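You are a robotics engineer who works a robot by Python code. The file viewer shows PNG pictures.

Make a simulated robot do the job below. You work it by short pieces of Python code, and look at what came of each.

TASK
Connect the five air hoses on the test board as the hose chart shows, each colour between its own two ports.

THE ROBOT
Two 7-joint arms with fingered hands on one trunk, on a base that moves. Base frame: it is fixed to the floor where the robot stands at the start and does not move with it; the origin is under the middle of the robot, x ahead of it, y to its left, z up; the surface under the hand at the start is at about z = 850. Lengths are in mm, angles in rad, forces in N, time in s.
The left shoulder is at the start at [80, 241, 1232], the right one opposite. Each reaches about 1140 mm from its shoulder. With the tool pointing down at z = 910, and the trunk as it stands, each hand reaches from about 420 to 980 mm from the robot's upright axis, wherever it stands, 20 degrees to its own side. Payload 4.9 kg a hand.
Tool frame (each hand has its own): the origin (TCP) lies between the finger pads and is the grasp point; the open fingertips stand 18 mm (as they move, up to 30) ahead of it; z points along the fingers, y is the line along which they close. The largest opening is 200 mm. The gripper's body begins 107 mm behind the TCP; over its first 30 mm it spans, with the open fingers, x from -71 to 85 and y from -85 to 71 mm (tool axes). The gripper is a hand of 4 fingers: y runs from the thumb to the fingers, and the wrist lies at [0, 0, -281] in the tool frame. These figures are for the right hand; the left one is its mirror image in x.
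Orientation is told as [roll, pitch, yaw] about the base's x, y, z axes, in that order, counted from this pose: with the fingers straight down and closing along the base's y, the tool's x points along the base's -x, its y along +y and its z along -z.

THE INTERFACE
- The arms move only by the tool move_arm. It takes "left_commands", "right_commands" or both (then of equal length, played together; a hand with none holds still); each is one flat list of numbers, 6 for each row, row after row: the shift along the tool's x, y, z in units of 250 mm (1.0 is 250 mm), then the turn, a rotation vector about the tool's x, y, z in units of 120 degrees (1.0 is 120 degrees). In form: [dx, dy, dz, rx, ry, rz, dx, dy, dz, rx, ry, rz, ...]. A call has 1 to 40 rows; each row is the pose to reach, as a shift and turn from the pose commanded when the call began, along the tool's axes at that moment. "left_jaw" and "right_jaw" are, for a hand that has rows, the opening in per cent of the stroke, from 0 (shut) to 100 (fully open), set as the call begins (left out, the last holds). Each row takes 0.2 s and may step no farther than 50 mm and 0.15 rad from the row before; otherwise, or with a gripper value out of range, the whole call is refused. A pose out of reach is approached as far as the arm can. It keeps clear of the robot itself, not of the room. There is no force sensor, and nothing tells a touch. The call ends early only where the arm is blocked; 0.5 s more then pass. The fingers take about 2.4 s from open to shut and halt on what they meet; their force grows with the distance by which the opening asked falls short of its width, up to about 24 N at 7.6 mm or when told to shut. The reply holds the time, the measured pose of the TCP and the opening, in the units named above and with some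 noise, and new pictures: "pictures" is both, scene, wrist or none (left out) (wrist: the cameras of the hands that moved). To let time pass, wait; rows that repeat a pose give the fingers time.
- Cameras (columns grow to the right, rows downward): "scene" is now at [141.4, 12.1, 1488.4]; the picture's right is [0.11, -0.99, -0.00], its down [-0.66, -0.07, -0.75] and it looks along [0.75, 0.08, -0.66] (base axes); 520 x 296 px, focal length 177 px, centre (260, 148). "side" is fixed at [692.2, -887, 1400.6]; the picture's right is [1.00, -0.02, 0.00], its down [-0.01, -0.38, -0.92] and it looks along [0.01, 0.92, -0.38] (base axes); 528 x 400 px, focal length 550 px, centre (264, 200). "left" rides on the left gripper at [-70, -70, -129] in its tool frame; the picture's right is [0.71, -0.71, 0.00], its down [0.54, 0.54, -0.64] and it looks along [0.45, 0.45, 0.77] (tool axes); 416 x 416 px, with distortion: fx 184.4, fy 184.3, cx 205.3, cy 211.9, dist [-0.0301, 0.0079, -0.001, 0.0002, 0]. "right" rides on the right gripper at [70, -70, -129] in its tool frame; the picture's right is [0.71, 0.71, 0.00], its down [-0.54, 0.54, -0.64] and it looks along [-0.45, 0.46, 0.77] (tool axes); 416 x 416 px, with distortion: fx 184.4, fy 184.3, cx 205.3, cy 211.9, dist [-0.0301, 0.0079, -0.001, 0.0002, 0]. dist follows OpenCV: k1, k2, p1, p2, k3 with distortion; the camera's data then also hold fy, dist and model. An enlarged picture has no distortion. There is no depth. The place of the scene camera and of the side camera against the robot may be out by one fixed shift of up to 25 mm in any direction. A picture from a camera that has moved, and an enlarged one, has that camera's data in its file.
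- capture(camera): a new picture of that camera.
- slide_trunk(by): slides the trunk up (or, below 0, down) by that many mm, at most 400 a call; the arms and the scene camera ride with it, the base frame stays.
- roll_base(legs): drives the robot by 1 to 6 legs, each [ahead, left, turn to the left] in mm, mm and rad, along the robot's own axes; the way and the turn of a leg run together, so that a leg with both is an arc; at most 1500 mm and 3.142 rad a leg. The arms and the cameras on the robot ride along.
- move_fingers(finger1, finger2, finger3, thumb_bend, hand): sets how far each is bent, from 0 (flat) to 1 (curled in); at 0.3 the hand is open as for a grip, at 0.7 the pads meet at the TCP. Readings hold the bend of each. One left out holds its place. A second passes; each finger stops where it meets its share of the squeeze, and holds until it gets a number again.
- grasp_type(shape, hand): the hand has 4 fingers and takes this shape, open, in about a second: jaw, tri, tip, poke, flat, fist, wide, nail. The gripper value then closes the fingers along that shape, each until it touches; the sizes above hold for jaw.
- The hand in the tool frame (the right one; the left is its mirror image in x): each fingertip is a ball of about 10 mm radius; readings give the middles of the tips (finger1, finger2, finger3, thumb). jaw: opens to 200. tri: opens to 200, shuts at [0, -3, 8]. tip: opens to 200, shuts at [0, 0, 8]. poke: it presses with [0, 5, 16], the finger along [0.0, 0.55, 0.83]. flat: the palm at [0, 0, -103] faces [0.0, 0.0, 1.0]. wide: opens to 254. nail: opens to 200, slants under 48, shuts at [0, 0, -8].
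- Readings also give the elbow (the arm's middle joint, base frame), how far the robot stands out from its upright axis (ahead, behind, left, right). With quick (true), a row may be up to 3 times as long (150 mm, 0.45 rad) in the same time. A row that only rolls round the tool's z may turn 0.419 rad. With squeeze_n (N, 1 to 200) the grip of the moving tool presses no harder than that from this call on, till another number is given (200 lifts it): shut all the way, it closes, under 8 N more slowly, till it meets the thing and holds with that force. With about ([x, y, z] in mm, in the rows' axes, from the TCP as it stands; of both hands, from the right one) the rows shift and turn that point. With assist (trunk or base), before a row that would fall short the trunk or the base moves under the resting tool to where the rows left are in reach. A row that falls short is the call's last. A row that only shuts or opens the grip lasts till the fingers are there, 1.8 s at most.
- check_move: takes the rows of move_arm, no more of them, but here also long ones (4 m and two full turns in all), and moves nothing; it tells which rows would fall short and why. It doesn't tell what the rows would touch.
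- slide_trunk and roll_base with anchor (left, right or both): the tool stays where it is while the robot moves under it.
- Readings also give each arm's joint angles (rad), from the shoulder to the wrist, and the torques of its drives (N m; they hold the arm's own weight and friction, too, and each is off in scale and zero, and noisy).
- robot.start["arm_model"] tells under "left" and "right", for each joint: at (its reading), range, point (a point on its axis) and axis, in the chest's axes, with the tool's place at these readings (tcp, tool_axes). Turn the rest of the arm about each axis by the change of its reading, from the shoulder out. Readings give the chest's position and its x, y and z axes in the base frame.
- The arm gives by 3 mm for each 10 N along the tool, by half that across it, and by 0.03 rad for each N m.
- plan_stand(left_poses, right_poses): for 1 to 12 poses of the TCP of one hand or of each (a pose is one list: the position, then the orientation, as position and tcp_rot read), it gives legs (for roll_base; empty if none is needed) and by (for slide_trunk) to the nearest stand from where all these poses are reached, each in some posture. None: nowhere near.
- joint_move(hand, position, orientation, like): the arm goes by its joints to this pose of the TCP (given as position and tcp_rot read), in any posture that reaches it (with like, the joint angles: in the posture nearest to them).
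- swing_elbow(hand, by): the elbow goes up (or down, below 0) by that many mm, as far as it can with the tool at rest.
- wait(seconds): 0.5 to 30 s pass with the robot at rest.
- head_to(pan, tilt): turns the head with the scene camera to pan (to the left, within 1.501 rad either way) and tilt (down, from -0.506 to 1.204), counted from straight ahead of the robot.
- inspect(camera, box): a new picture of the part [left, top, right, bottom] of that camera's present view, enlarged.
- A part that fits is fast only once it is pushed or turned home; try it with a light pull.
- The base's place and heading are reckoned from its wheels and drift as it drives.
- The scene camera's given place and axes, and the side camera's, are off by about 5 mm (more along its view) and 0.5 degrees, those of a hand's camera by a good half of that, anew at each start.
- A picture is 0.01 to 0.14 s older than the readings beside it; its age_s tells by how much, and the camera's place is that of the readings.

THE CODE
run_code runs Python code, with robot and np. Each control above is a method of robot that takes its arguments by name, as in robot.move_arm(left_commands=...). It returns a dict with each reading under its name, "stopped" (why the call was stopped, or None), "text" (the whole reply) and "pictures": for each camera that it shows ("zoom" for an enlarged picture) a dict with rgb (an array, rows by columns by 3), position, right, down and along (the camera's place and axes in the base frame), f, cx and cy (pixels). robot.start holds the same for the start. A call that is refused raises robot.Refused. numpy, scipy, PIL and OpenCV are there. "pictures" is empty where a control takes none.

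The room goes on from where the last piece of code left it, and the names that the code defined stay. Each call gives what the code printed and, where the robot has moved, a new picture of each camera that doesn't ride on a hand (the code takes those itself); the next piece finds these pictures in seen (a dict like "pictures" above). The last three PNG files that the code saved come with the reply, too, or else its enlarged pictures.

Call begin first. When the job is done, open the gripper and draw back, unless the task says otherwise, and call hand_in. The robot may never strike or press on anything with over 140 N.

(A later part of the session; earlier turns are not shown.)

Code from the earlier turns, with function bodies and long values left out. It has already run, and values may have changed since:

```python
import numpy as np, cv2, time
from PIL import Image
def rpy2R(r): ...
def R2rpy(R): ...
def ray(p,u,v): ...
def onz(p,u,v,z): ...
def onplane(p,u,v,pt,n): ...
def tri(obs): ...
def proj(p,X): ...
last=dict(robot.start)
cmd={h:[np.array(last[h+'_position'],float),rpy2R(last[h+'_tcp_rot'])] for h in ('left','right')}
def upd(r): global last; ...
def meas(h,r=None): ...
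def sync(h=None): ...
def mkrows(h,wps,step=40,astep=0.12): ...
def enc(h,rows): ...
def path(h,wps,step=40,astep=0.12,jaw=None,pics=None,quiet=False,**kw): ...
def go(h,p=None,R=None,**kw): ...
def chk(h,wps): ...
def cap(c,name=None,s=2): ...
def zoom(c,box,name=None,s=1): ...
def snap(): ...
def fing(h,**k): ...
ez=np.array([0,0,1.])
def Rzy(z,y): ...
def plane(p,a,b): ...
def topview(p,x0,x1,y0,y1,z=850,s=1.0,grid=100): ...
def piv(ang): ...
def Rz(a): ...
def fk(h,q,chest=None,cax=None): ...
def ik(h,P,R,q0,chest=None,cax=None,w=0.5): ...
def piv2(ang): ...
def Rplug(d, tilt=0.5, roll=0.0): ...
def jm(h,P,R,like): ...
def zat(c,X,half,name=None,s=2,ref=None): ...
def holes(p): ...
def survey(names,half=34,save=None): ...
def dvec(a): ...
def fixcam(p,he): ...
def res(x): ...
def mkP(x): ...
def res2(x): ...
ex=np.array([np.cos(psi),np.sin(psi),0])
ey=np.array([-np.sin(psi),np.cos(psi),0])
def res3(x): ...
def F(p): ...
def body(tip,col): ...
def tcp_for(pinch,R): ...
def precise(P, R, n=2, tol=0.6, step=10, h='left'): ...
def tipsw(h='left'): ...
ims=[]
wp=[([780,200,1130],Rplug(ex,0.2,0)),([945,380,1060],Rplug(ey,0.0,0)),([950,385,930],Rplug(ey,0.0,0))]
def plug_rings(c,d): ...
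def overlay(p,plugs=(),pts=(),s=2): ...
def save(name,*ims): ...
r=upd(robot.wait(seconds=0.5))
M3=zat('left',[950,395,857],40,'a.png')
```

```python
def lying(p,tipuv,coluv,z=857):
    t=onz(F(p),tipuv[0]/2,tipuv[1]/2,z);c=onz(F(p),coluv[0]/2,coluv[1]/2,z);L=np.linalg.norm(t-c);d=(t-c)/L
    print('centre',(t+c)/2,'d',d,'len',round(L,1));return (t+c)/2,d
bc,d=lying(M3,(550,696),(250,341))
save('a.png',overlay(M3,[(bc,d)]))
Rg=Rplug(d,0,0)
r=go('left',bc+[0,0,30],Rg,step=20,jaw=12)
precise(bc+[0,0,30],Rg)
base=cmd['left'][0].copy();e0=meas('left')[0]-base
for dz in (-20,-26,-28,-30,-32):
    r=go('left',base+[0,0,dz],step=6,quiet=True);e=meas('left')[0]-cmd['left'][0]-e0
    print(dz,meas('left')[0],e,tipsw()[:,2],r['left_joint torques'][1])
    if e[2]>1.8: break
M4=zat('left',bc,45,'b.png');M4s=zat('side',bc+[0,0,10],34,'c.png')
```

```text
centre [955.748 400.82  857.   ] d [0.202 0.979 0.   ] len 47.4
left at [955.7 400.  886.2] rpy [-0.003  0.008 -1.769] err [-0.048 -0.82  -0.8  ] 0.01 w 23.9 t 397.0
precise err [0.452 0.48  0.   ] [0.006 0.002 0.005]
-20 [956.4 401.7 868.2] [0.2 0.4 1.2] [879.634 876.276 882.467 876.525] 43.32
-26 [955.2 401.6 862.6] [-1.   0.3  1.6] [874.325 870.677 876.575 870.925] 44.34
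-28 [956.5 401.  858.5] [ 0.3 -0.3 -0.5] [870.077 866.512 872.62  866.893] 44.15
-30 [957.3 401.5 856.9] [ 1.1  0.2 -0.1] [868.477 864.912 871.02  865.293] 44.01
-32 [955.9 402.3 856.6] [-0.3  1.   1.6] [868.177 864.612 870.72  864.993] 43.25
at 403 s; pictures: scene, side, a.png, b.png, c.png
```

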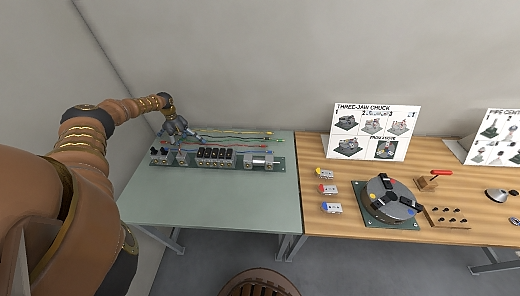

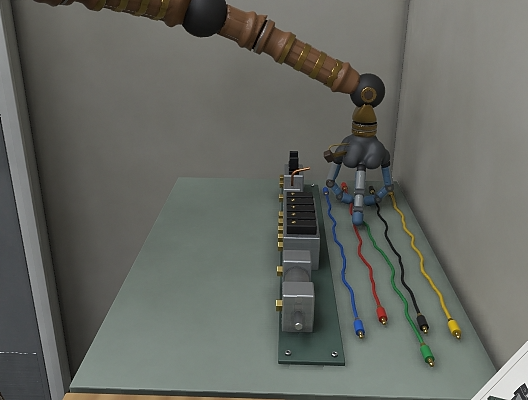

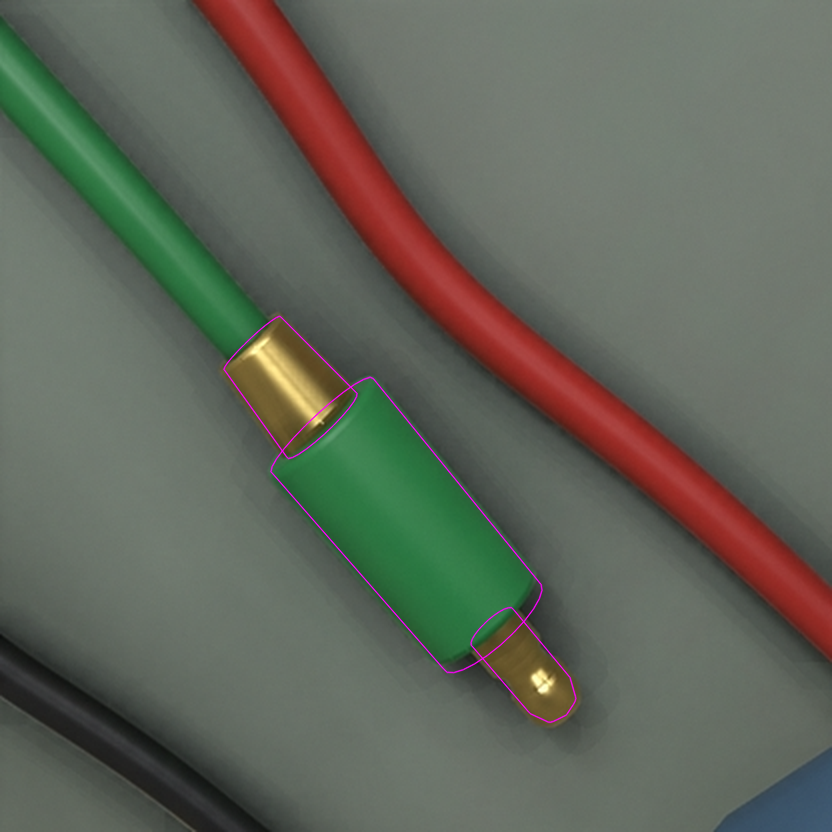

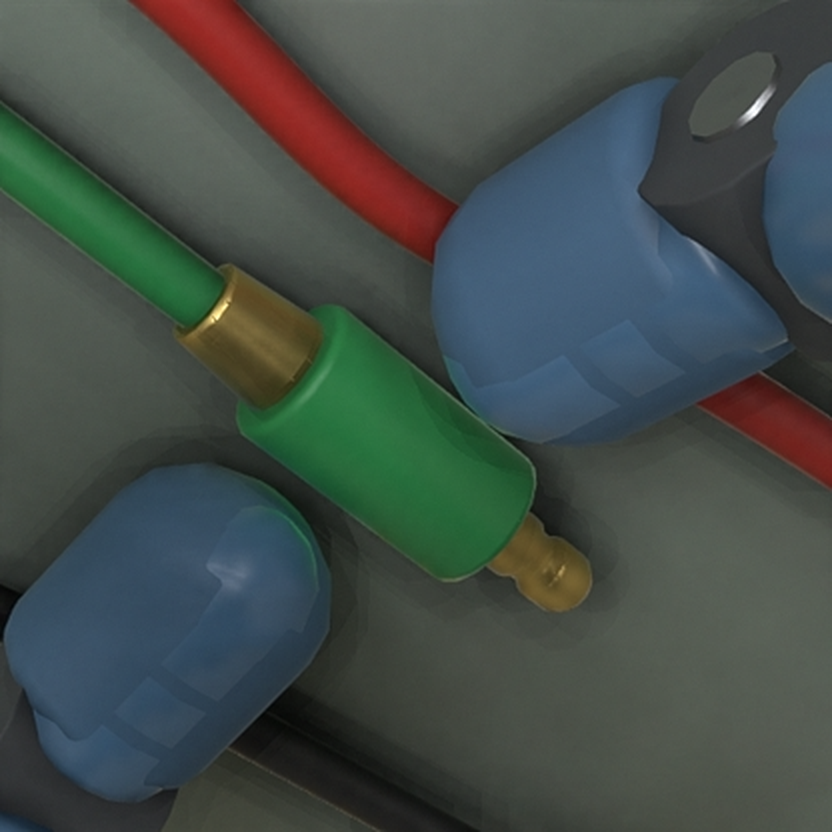

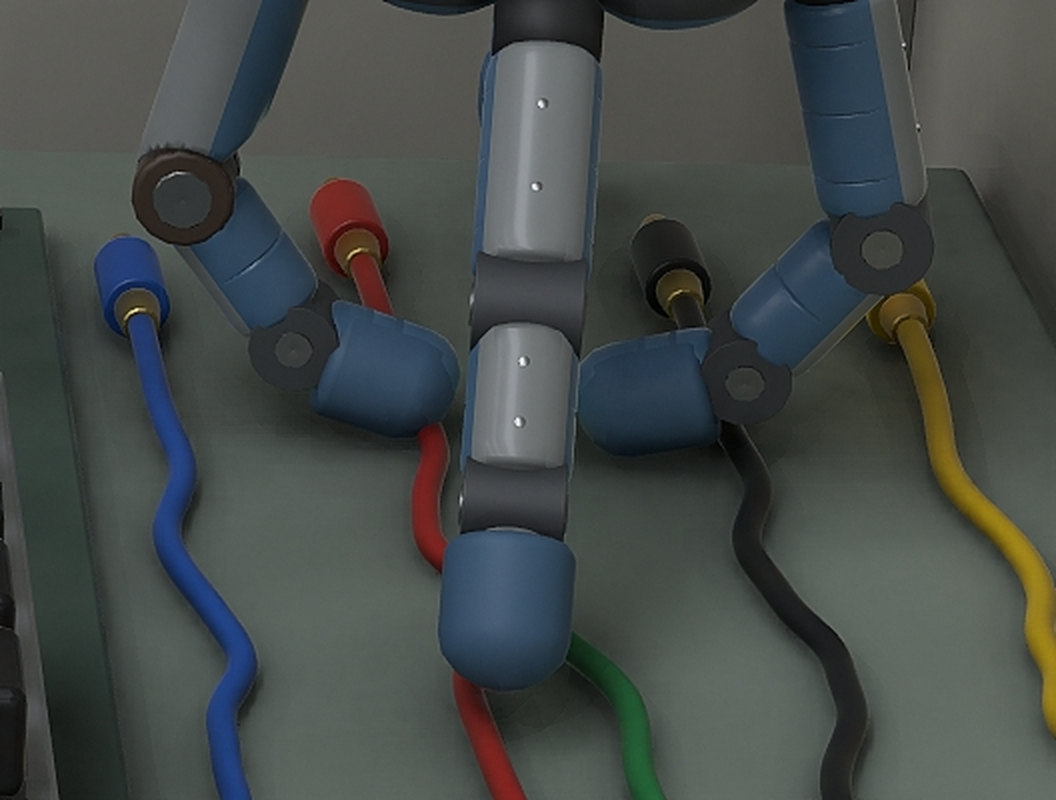

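```python
def plug_rings(c,d):
    d=np.array(d,float);d/=np.linalg.norm(d);a=np.cross(d,[0.3,0.1,1]);a/=np.linalg.norm(a);b=np.cross(d,a);th=np.linspace(0,2*np.pi,25)
    ring=lambda s,r:c+d*s+r*(np.outer(np.cos(th),a)+np.outer(np.sin(th),b))
    return [np.vstack([ring(-13.5,7),ring(12.5,7)]),np.vstack([ring(-23.5,3.8),ring(-13.5,4.8)]),np.vstack([ring(12.5,3.3),ring(23.5,3.3),ring(25.8,2.3),ring(26.8,0.1)])]
r=go('left',base+[0,0,-34.5],step=6,quiet=True);e=meas('left')[0]-cmd['left'][0]-e0
print(meas('left')[0],e,tipsw()[:,2],r['left_joint torques'][1])
r=go('left',jaw=0,squeeze_n=5);r=upd(robot.wait(seconds=1));print(r['left_fingertips'],r['left_gripper_width'],tipsw()[:,2])
A=zat('left',bc,45)
r=go('left',cmd['left'][0]+[0,0,24],step=8);print(r['left_fingertips'],r['left_gripper_width'])
B=zat('left',meas('left')[0],45)
save('a.png',overlay(A),overlay(B))
M4s=zat('side',bc+[0,0,20],34,'b.png')
```

```text
[955.8 402.4 856.1] [-0.4  1.1  3.6] [867.822 864.113 870.074 864.387] 41.16
left at [956.8 399.8 857. ] rpy [-0.004  0.001 -1.769] err [ 1.455 -1.359  3.7  ] 0.006 w 8.1 t 405.2
[[-139.4, -0.4, -7.1], [0.0, 14.1, -8.0], [128.7, 0.1, -0.7], [0.2, -13.9, -8.1]] 7.9 [863.283 864.572 857.686 864.728]
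left at [956.2 400.9 877.5] rpy [-0.002  0.01  -1.771] err [ 0.855 -0.259  0.2  ] 0.011 w 7.7 t 407.5
[[-121.3, 0.0, 4.2], [0.0, 14.1, -8.0], [120.8, 0.0, 4.4], [0.2, -13.9, -8.1]] 7.7
at 408 s; pictures: scene, side, a.png, b.png
```

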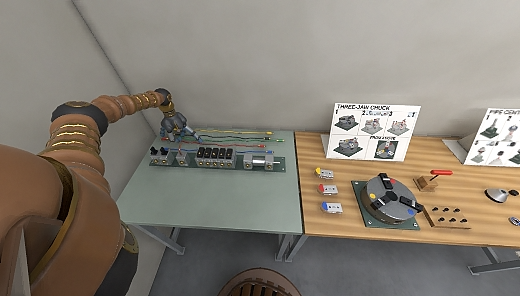

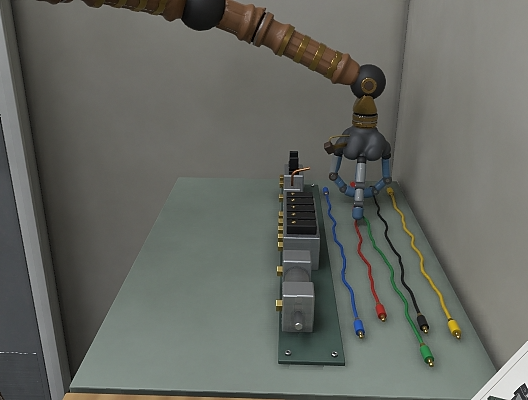

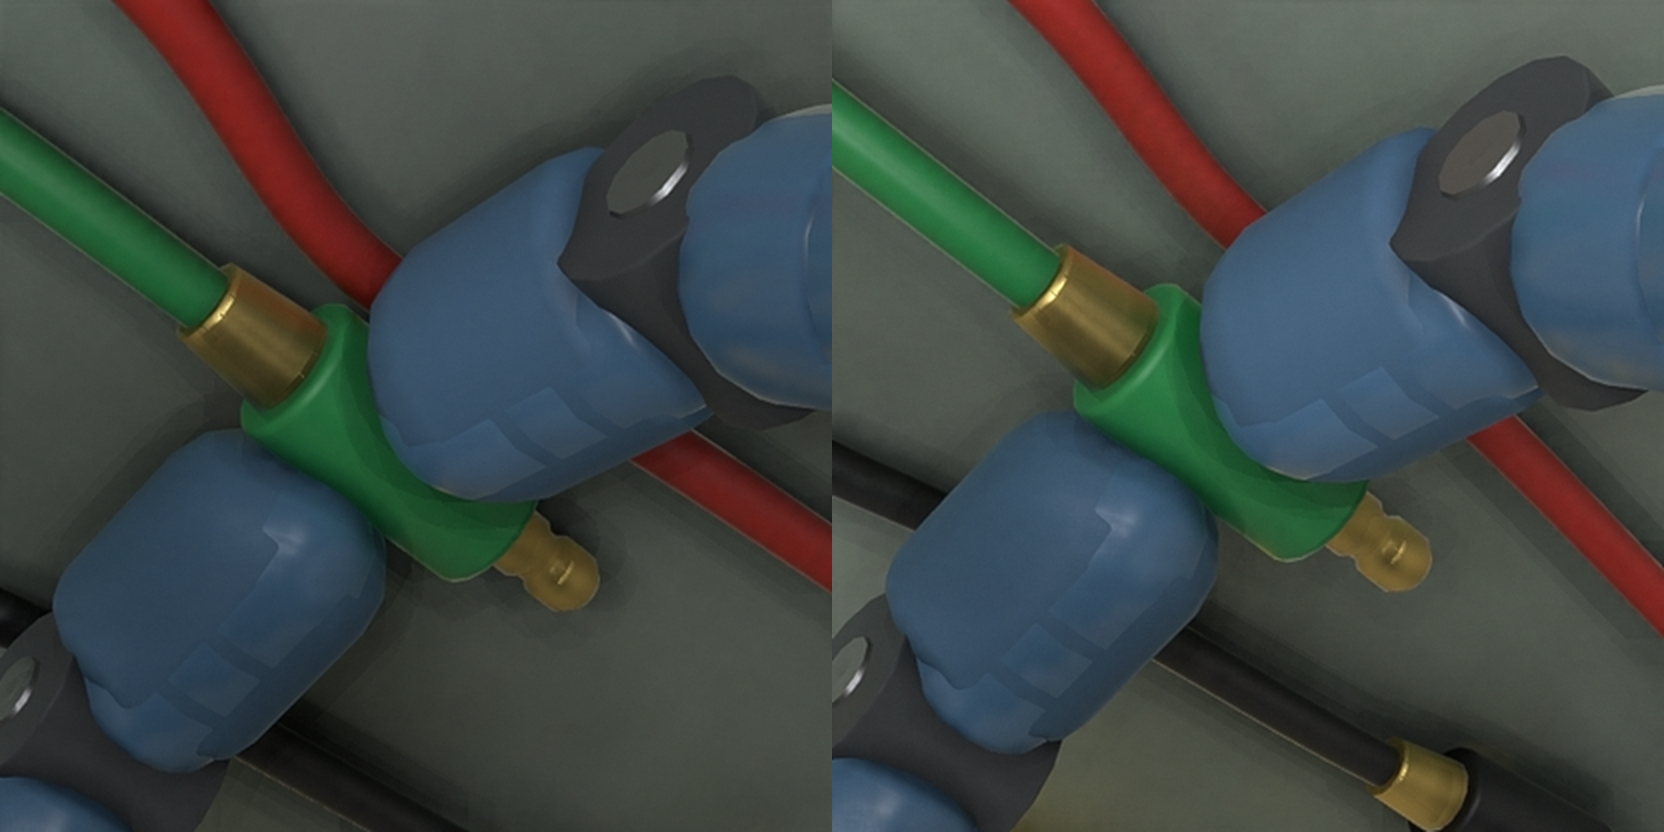

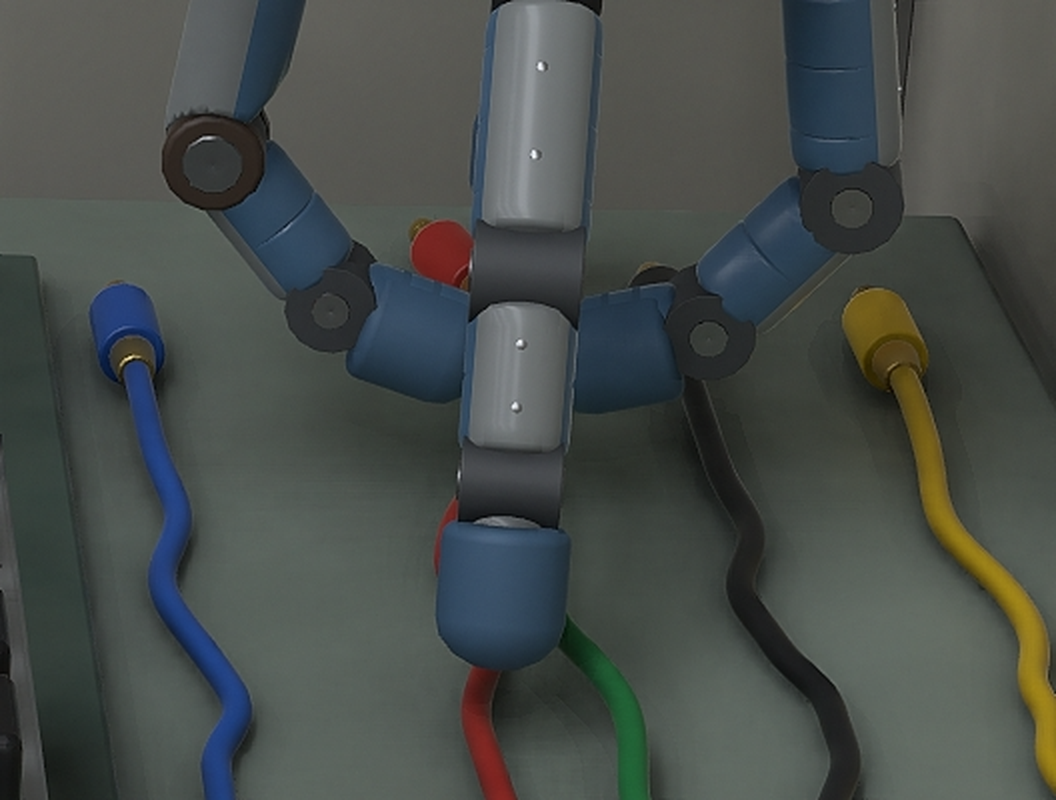

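```python
r=go('left',cmd['left'][0]+[-5,-50,170],step=12);print(r['left_fingertips'],r['left_gripper_width'])
r=upd(robot.wait(seconds=1.5));print(r['left_fingertips'],r['left_gripper_width'])
B=zat('left',meas('left')[0],45)
save('a.png',overlay(B))
r=upd(robot.head_to(pan=0.5,tilt=0.65))
Hz=zat('scene',[930,250,950],50,'b.png')
```

```text
left at [ 949.9  350.3 1047.2] rpy [-0.001  0.003 -1.777] err [-0.445 -0.859 -0.1  ] 0.004 w 7.7 t 411.0
[[-121.3, 0.0, 4.2], [0.0, 14.1, -8.0], [120.8, 0.0, 4.4], [0.2, -13.9, -8.1]] 7.7
[[-121.3, 0.0, 4.2], [0.0, 14.1, -8.0], [120.8, 0.0, 4.4], [0.2, -13.9, -8.1]] 7.7
at 414 s; pictures: scene, side, a.png, b.png
```

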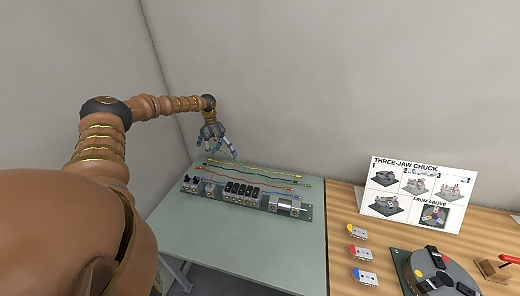

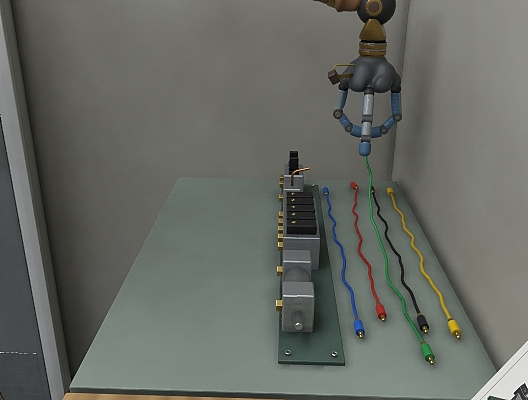

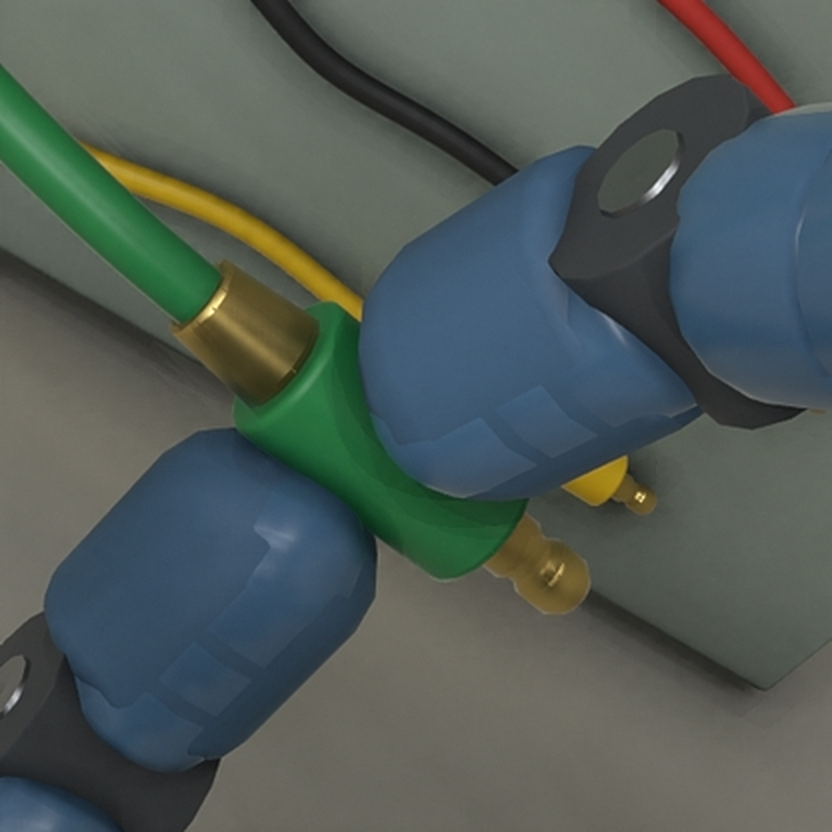

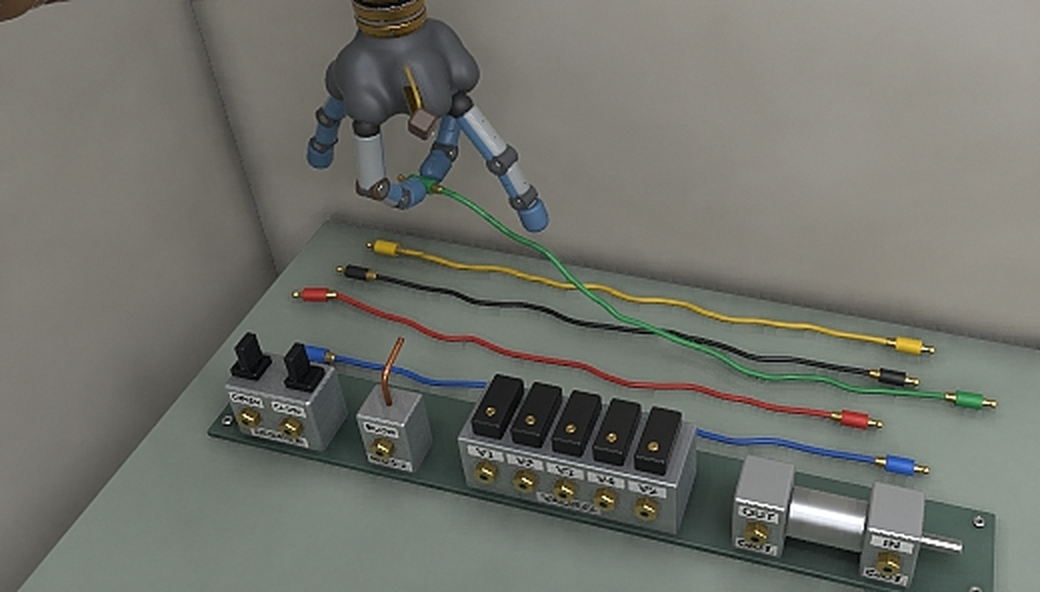

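```python
def dup(az,el): # direction: azimuth from the board's x toward y, elevation
    return np.cos(el)*(np.cos(az)*ex+np.sin(az)*ey)+np.sin(el)*ez
def sim(h,wps):
    c=robot.check_move(**{h+'_commands':enc(h,mkrows(h,wps,400,1.0))});ok='every row is in reach' in c['text']
    if not ok: print(c['text'])
    return ok
wp=[([940,230,1230],Rplug(dup(1.45,0.3),0,0)),([920,100,1400],Rplug(dup(1.0,0.6),0,0)),([910,40,1520],Rplug(dup(0.6,0.8),0,0)),([900,40,1620],Rplug(dup(0.3,0.9),0,0)),([720,200,1620],Rplug(dup(0.0,0.7),0,0))]
for i in range(1,6): print(i,sim('left',wp[:i]))
q=np.array(last['left_joint angles'])
for P,R in wp:
    q,e=ik('left',np.array(P,float),R,q);print(q,round(e,1),fk('left',q)[2][3])
```

```text
1 True
2 True
3 True
4 True
5 True
[ 0.96   1.981 -1.909  1.426  1.772 -1.464  0.5  ] 0.0 [ 576.894  358.502 1580.441]
[ 0.847  2.154 -1.692  1.598  1.594 -1.666  0.352] 0.0 [ 567.194  294.954 1656.662]
[ 0.889  2.154 -1.4    1.714  1.376 -1.731  0.069] 0.0 [ 554.434  305.737 1666.695]
[ 1.03   2.154 -1.159  1.749  1.344 -1.632 -0.248] 0.0 [ 521.174  348.983 1674.611]
[ 1.459  1.86  -0.639  2.013  1.701 -1.823 -0.661] 0.0 [ 415.138  508.408 1573.675]
at 414 s; pictures: scene, side
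```

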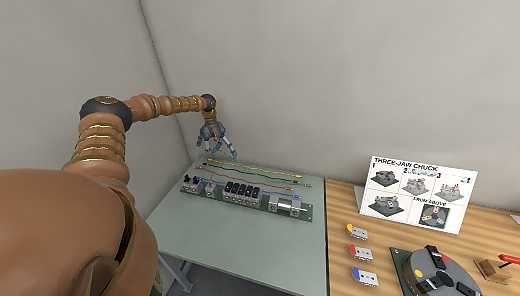

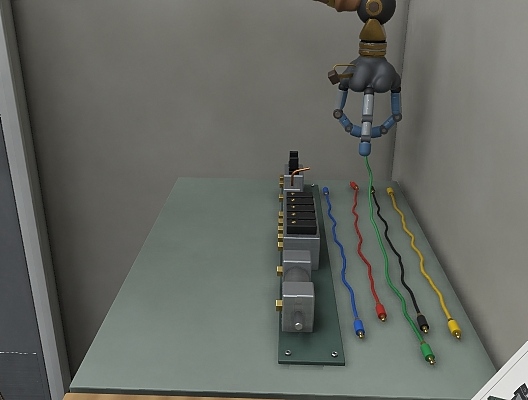

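```python
r=path('left',wp[:2],step=20,astep=0.06);print(r['left_fingertips'],r['left_gripper_width'])
s1=cap('side')['rgb']
r=path('left',wp[2:3],step=15,astep=0.05);print(r['left_fingertips'],r['left_gripper_width'],r['left_joint angles'])
s2=cap('side')['rgb'];save('a.png',s1,s2)
```

```text
left at [ 920.    97.3 1398.5] rpy [ 0.     0.603 -2.198] err [ 0.  -2.7 -1.5] 0.005 w 7.7 t 418.8
[[-121.3, 0.0, 4.2], [0.0, 14.1, -8.0], [120.8, 0.0, 4.4], [0.2, -13.9, -8.1]] 7.7
left at [ 907.6   39.1 1518.8] rpy [-0.007  0.803 -2.606] err [-2.4 -0.9 -1.2] 0.006 w 7.6 t 422.6
[[-121.3, 0.0, 4.2], [0.0, 14.1, -8.0], [120.8, 0.0, 4.4], [0.2, -13.9, -8.1]] 7.6 [0.883, 2.087, -1.323, 1.73, 1.314, -1.82, 0.056]
at 423 s; pictures: scene, side, a.png
```

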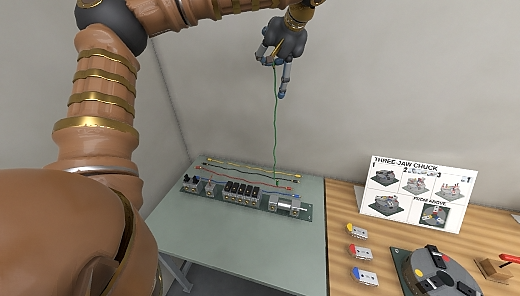

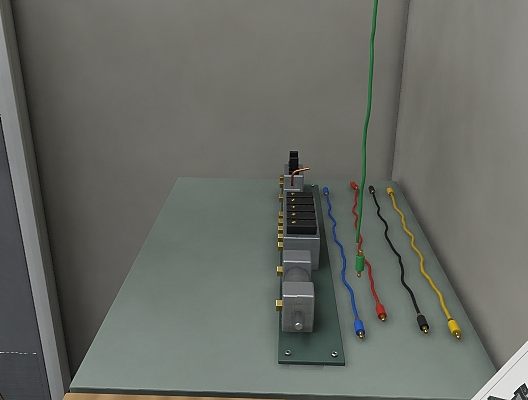

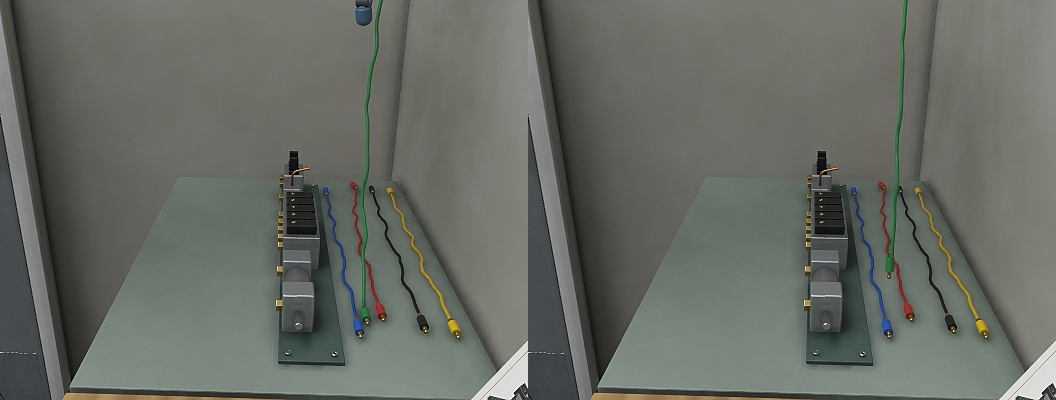

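```python
wp=[([900,30,1610],Rplug(dup(0.4,0.9),0,0)),([650,-110,1610],Rplug(dup(0.0,0.9),0,0)),([640,-120,1490],Rplug(dup(0.0,0.8),0,0))]
wp2=[([635,-90,1450],Rplug(dup(0.1,0.8),0,0)),([630,60,1340],Rplug(dup(0.4,0.6),0,0)),([640,210,1150],Rplug(dup(0.6,0.3),0,0)),([660,320,1020],Rplug(dup(0.3,0.1),0,0))]
print(sim('left',wp),sim('left',wp+wp2))
q=np.array(last['left_joint angles'])
for P,R in wp+wp2:
    q,e=ik('left',np.array(P,float),R,q);print(q,round(e,1),fk('left',q)[2][3])
```

```text
left hand would fall short: row 6, 7 (row 6: joint 4 at its end (1 is at the shoulder); short by 244.0 mm and 0.367 rad; another posture of the arm reaches the last pose; with assist the robot looks for a place from which the rows are in reach)
left fingertips at the last pose, as now bent (base frame): [[544.0, 291.0, 1003.0], [663.0, 305.0, 1027.0], [778.0, 348.0, 1028.0], [656.0, 333.0, 1027.0]]
True False
[ 0.951  2.144 -1.189  1.722  1.299 -1.735 -0.162] 0.0 [ 540.325  324.224 1666.736]
[ 0.831  2.154 -0.824  2.146  1.553 -1.915  0.049] 0.0 [ 548.691  287.228 1680.936]
[ 0.781  2.06  -0.986  2.313  1.541 -1.858  0.233] 0.0 [ 581.24   279.392 1641.65 ]
[ 0.808  2.048 -1.041  2.401  1.537 -1.878  0.375] 0.0 [ 580.828  289.83  1635.333]
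[ 1.069  1.762 -1.088  2.556  1.561 -1.988  0.491] 1.8 [ 563.307  409.105 1515.287]
[ 1.559  1.479 -1.508  2.516  1.274 -1.741  0.179] 0.0 [ 401.033  544.089 1372.853]
[ 1.781  1.394 -1.754  2.216  1.238 -1.478 -0.572] 0.0 [ 304.878  566.175 1325.265]
at 427 s; pictures: scene, side
```

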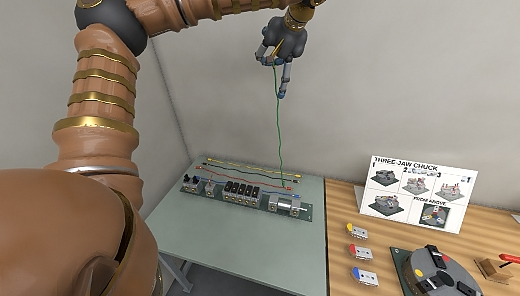

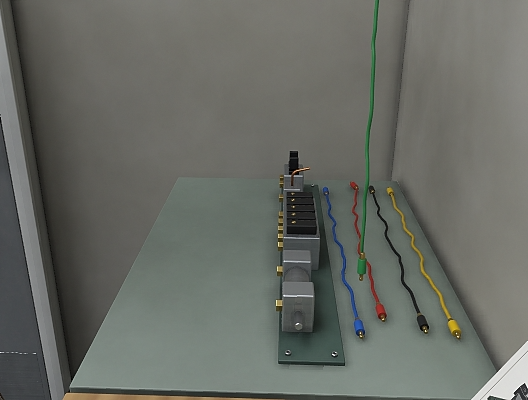

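```python
wp=[([900,30,1610],Rplug(dup(0.6,0.9),0,0)),([660,-110,1610],Rplug(dup(0.6,0.9),0,0)),([650,-110,1490],Rplug(dup(0.8,0.7),0,0))]
wp2=[([650,-80,1450],Rplug(dup(0.9,0.65),0,0)),([660,60,1330],Rplug(dup(1.0,0.4),0,0)),([670,210,1140],Rplug(dup(0.9,0.15),0,0)),([660,320,1020],Rplug(dup(0.3,0.0),0,0))]
if sim('left',wp+wp2):
    r=path('left',wp,step=18,astep=0.05);r=upd(robot.wait(seconds=2));s1=cap('side')['rgb']
    r=path('left',wp2[:2],step=15,astep=0.05);s2=cap('side')['rgb']
    r=path('left',wp2[2:],step=18,astep=0.06);print(r['left_fingertips'],r['left_joint angles'],r['left_elbow'])
    save('a.png',s1,s2)
```

```text
left hand would fall short: row 2, 3, 4, 5, 6 (row 2: the arm would meet the robot's body; short by 234.0 mm and 0.0 rad; another posture of the arm reaches the last pose; with assist the robot looks for a place from which the rows are in reach)
left fingertips at the last pose, as now bent (base frame): [[543.0, 290.0, 1015.0], [664.0, 306.0, 1027.0], [778.0, 348.0, 1015.0], [657.0, 333.0, 1027.0]]
at 428 s; pictures: scene, side
```

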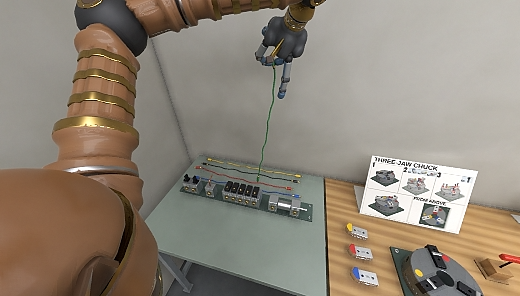

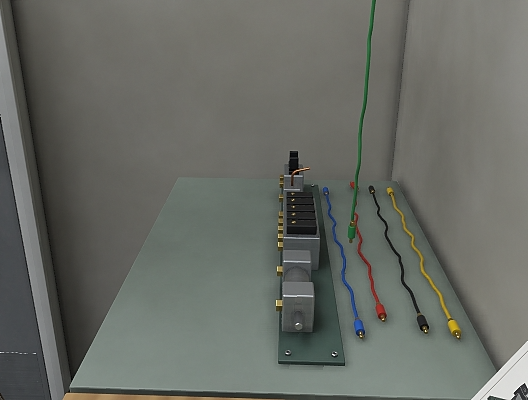

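```python
def W(P,az,el,roll=0): return (np.array(P,float),Rplug(dup(az,el),0,roll))
wp=[W([900,30,1610],0.4,0.9),W([670,-110,1610],0,0.85),W([660,-120,1490],0.0,0.7)]
for v in [[W([660,-90,1450],0.1,0.65),W([680,60,1330],0.3,0.35),W([680,210,1140],0.6,0.1),W([660,320,1020],0.3,0)],[W([670,-90,1450],0.0,0.6),W([700,50,1320],0.0,0.3),W([690,200,1140],0.3,0.1),W([660,320,1020],0.3,0)]]:
    if sim('left',wp+v): wp2=v;print('ok');break
else: wp2=None
if wp2:
    r=path('left',wp,step=14,astep=0.05);r=upd(robot.wait(seconds=4));
    ims=[]
    for i in range(3): ims.append(cap('side')['rgb']);r=upd(robot.wait(seconds=0.5))
    save('a.png',*ims);print(r['left_joint angles'],r['left_fingertips'])
```

```text
ok
left at [ 659.  -121.9 1487.2] rpy [-0.003  0.704  3.077] err [-1.  -1.9 -2.8] 0.005 w 7.6 t 435.8
[0.777, 2.023, -0.986, 2.236, 1.581, -1.859, 0.157] [[-121.3, 0.0, 4.2], [1.0, 13.0, -8.0], [120.8, 0.0, 4.4], [0.2, -14.4, -7.1]]
at 444 s; pictures: scene, side, a.png
```

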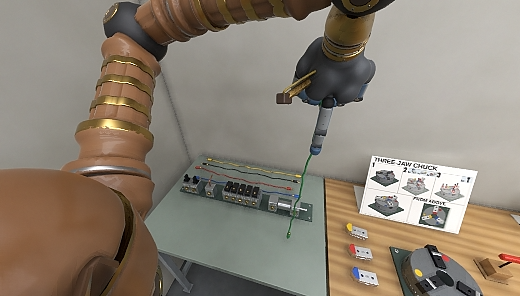

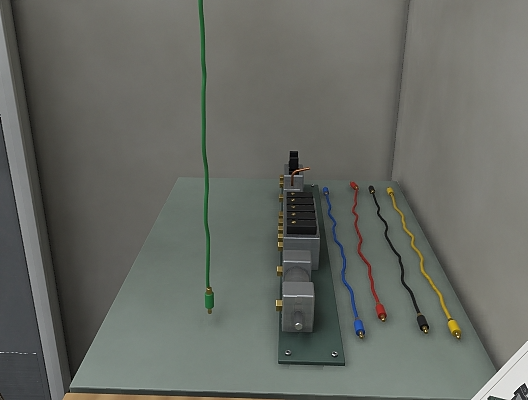

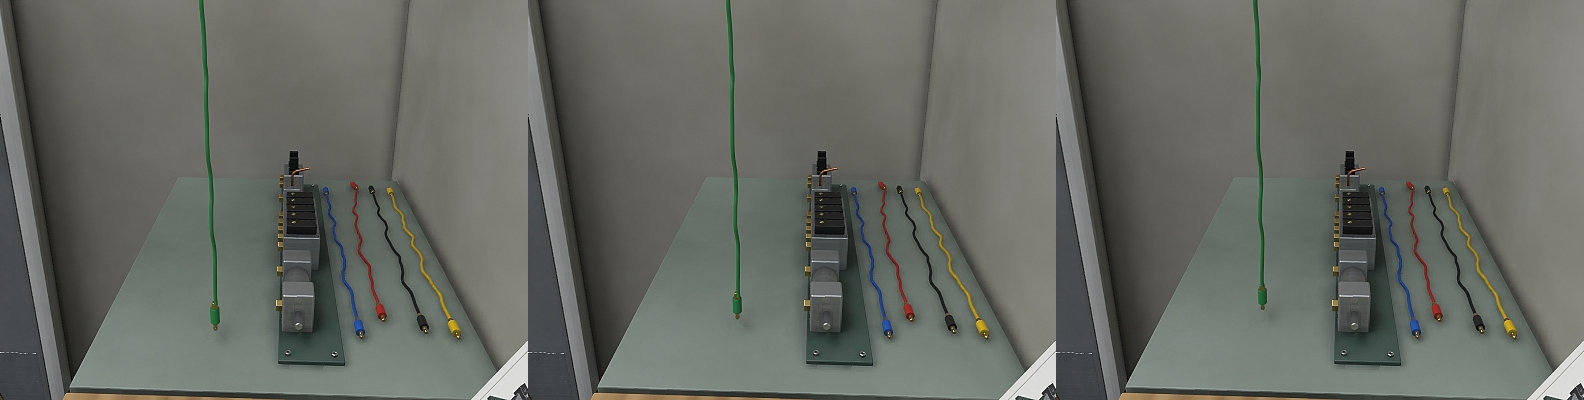

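```python
r=path('left',[W([660,-115,1462],0.0,0.68)],step=8)
r=path('left',wp2[:2],step=15,astep=0.05);s2=cap('side')['rgb']
r=path('left',wp2[2:],step=18,astep=0.06);print(r['left_fingertips'],r['left_joint angles'],r['left_elbow'])
B=zat('left',meas('left')[0],45);Bs=zat('side',meas('left')[0],34)
save('a.png',s2);save('b.png',overlay(B),overlay(Bs))
```

```text
left at [ 659.5 -117.5 1460.4] rpy [-0.008  0.676  3.073] err [-0.5 -2.5 -1.6] 0.008 w 6.3 t 448.9
left at [ 679.4   59.1 1329. ] rpy [-0.004  0.353 -2.901] err [-0.6 -0.9 -1. ] 0.005 w 6.3 t 453.6
left at [ 660.4  319.3 1019.3] rpy [-0.003  0.008 -2.901] err [ 0.4 -0.7 -0.7] 0.009 w 6.2 t 459.7
[[-121.3, 0.0, 4.2], [-1.2, 13.1, -8.6], [120.8, 0.0, 4.4], [0.2, -14.4, -7.1]] [1.735, 1.45, -1.765, 2.157, 1.356, -1.473, -0.586] [323.9, 568.9, 1345.0]
at 460 s; pictures: scene, side, a.png, b.png
```

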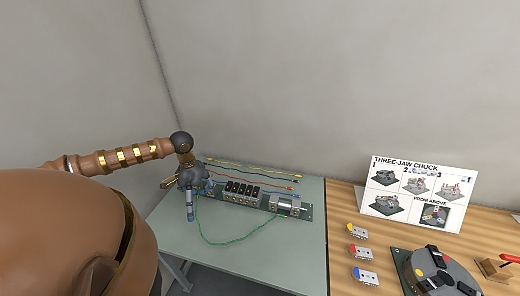

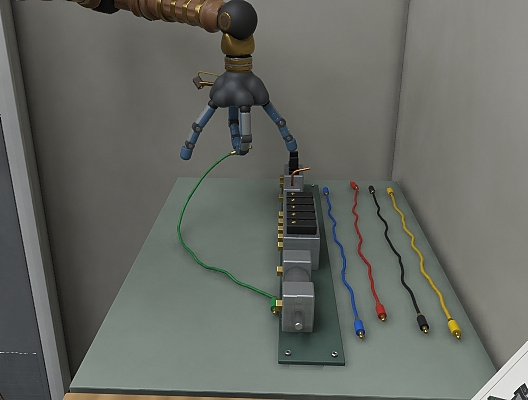

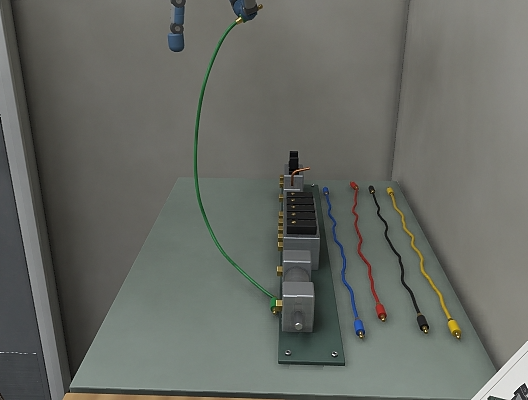

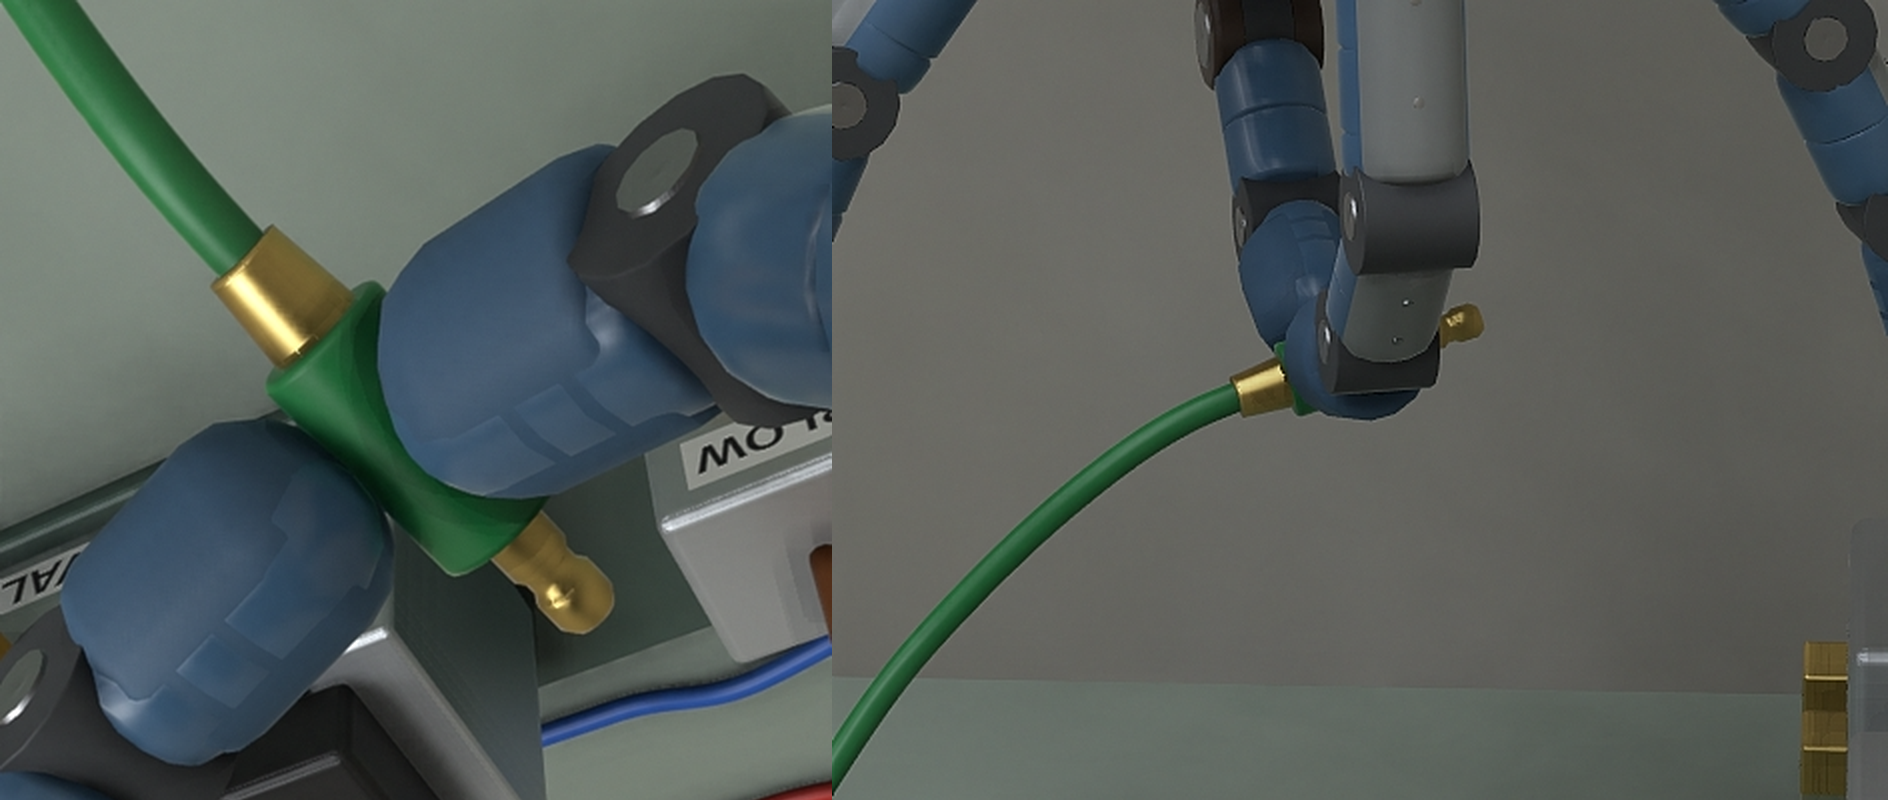

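```python
wp=[W([600,430,980],1.2,0),W([545,490,900],1.65,0)]
if sim('left',wp):
    r=path('left',wp,step=15,astep=0.08);print(r['left_joint angles'],r['left_elbow'],r['left_fingertips'])
    r=go('left',jaw=2.5);r=upd(robot.wait(seconds=1.5));print(r['left_fingertips'],r['left_gripper_width'])
    B=zat('left',meas('left')[0],45);save('a.png',overlay(B))
```

```text
left at [545.8 491.  898.9] rpy [-0.003  0.001 -1.551] err [ 0.8  1.  -1.1] 0.003 w 6.2 t 464.2
[1.864, 1.758, -2.325, 2.012, 1.407, -0.813, 0.457] [260.3, 576.4, 1465.9] [[-121.3, 0.0, 4.2], [0.2, 13.4, -7.9], [120.8, 0.0, 4.4], [0.2, -14.4, -7.1]]
left at [545.3 490.9 898.8] rpy [-0.003  0.003 -1.553] err [ 0.3  0.9 -1.2] 0.004 w 6.2 t 464.9
[[-122.5, -0.2, 3.2], [0.2, 13.4, -7.9], [122.2, -0.2, 3.5], [0.2, -14.4, -7.1]] 6.2
at 466 s; pictures: scene, side, a.png
```

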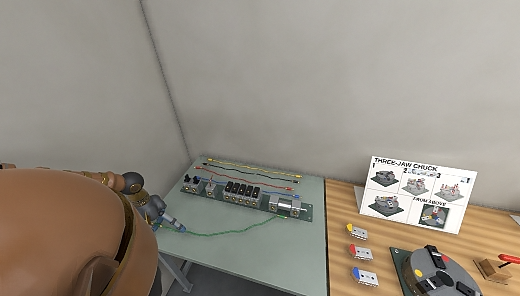

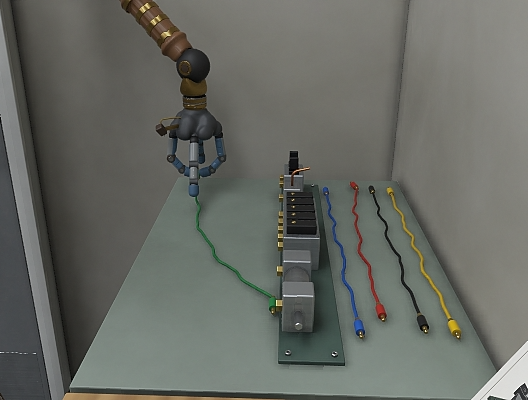

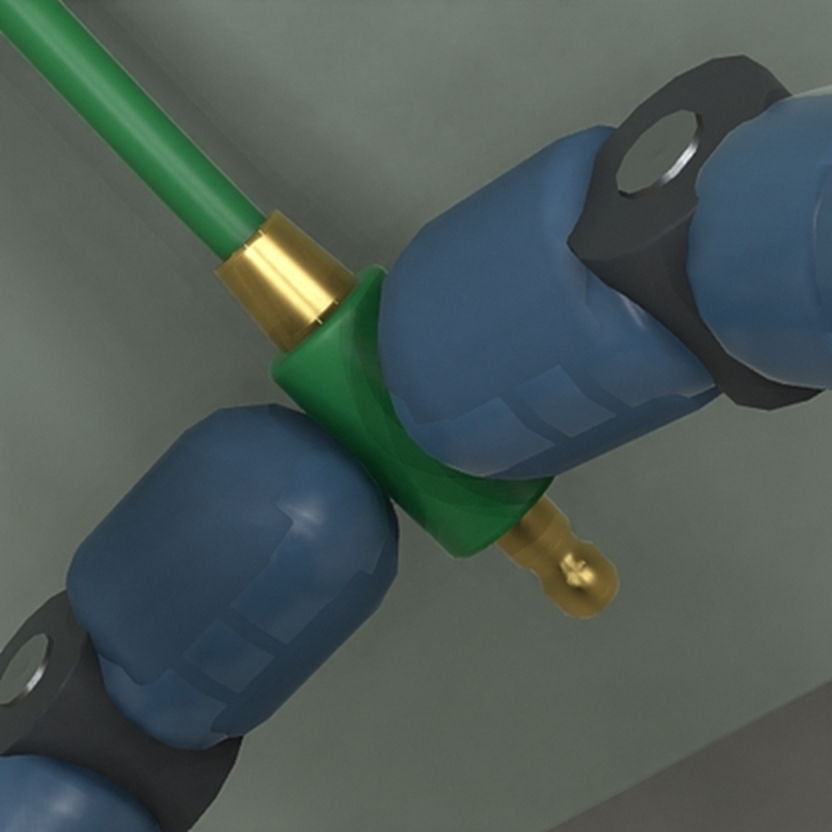

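```python
r=fing('left',finger1=0.0,finger3=0.0);r=upd(robot.wait(seconds=2));print(r['left_fingertips'],r['left_gripper_width'],r['left_shape'])
B2=zat('left',meas('left')[0],45);save('a.png',overlay(B),overlay(B2))
```

```text
{'finger1': 0.0, 'finger3': 0.0} [[-126.3, 0.3, -0.5], [0.2, 13.4, -7.9], [129.1, 0.7, -1.3], [0.2, -14.4, -7.1]] [0.2, 0.73, 0.17, 0.63] 111.5
[[-126.3, 0.3, -0.5], [0.2, 13.4, -7.9], [129.1, 0.7, -1.3], [0.2, -14.4, -7.1]] 111.6 fingers
at 470 s; pictures: scene, side, a.png
```

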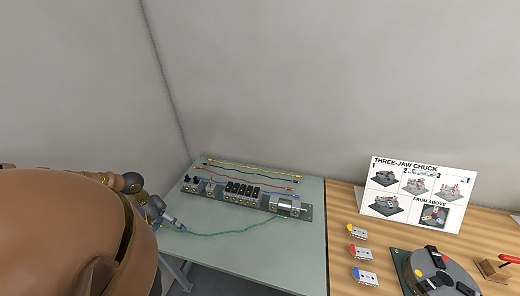

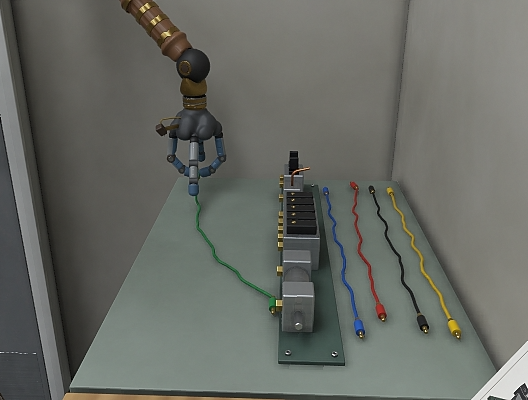

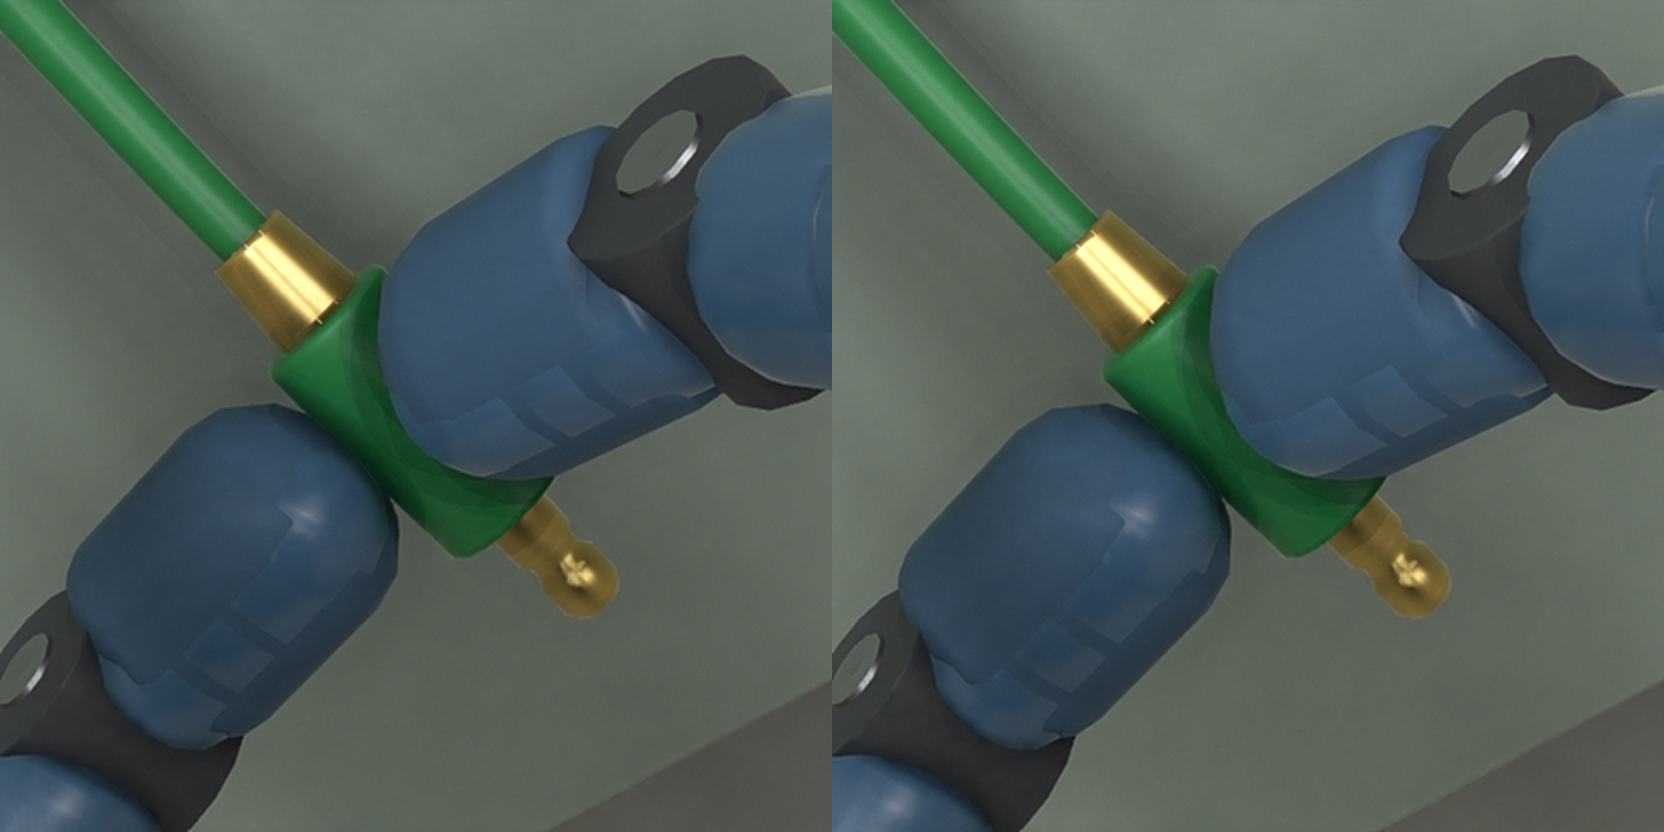

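```python
r=go('left',squeeze_n=10);print(r['left_fingertips'],r['left_shape'])
r=fing('left',finger1=0.0,finger3=0.0);r=upd(robot.wait(seconds=2));print(r['left_fingertips'],r['left_gripper_width'],r['left_shape'])
B3=zat('left',meas('left')[0],45);save('a.png',overlay(B2),overlay(B3))
```

```text
left at [545.4 490.8 898.8] rpy [-0.003  0.003 -1.553] err [ 0.4  0.8 -1.2] 0.004 w 119.9 t 470.4
[[-134.3, 0.3, -5.9], [0.2, 13.4, -7.9], [132.5, -0.1, -3.8], [0.2, -14.4, -7.1]] fingers
{'finger1': 0.0, 'finger3': 0.0} [[-138.8, 0.3, -9.9], [0.2, 13.4, -7.9], [139.6, 0.4, -9.3], [0.2, -14.4, -7.1]] [0.08, 0.73, 0.07, 0.63] 124.8
[[-138.8, 0.3, -9.9], [0.2, 13.4, -7.9], [139.6, 0.4, -9.3], [0.2, -14.4, -7.1]] 124.8 fingers
at 474 s; pictures: scene, side, a.png
```

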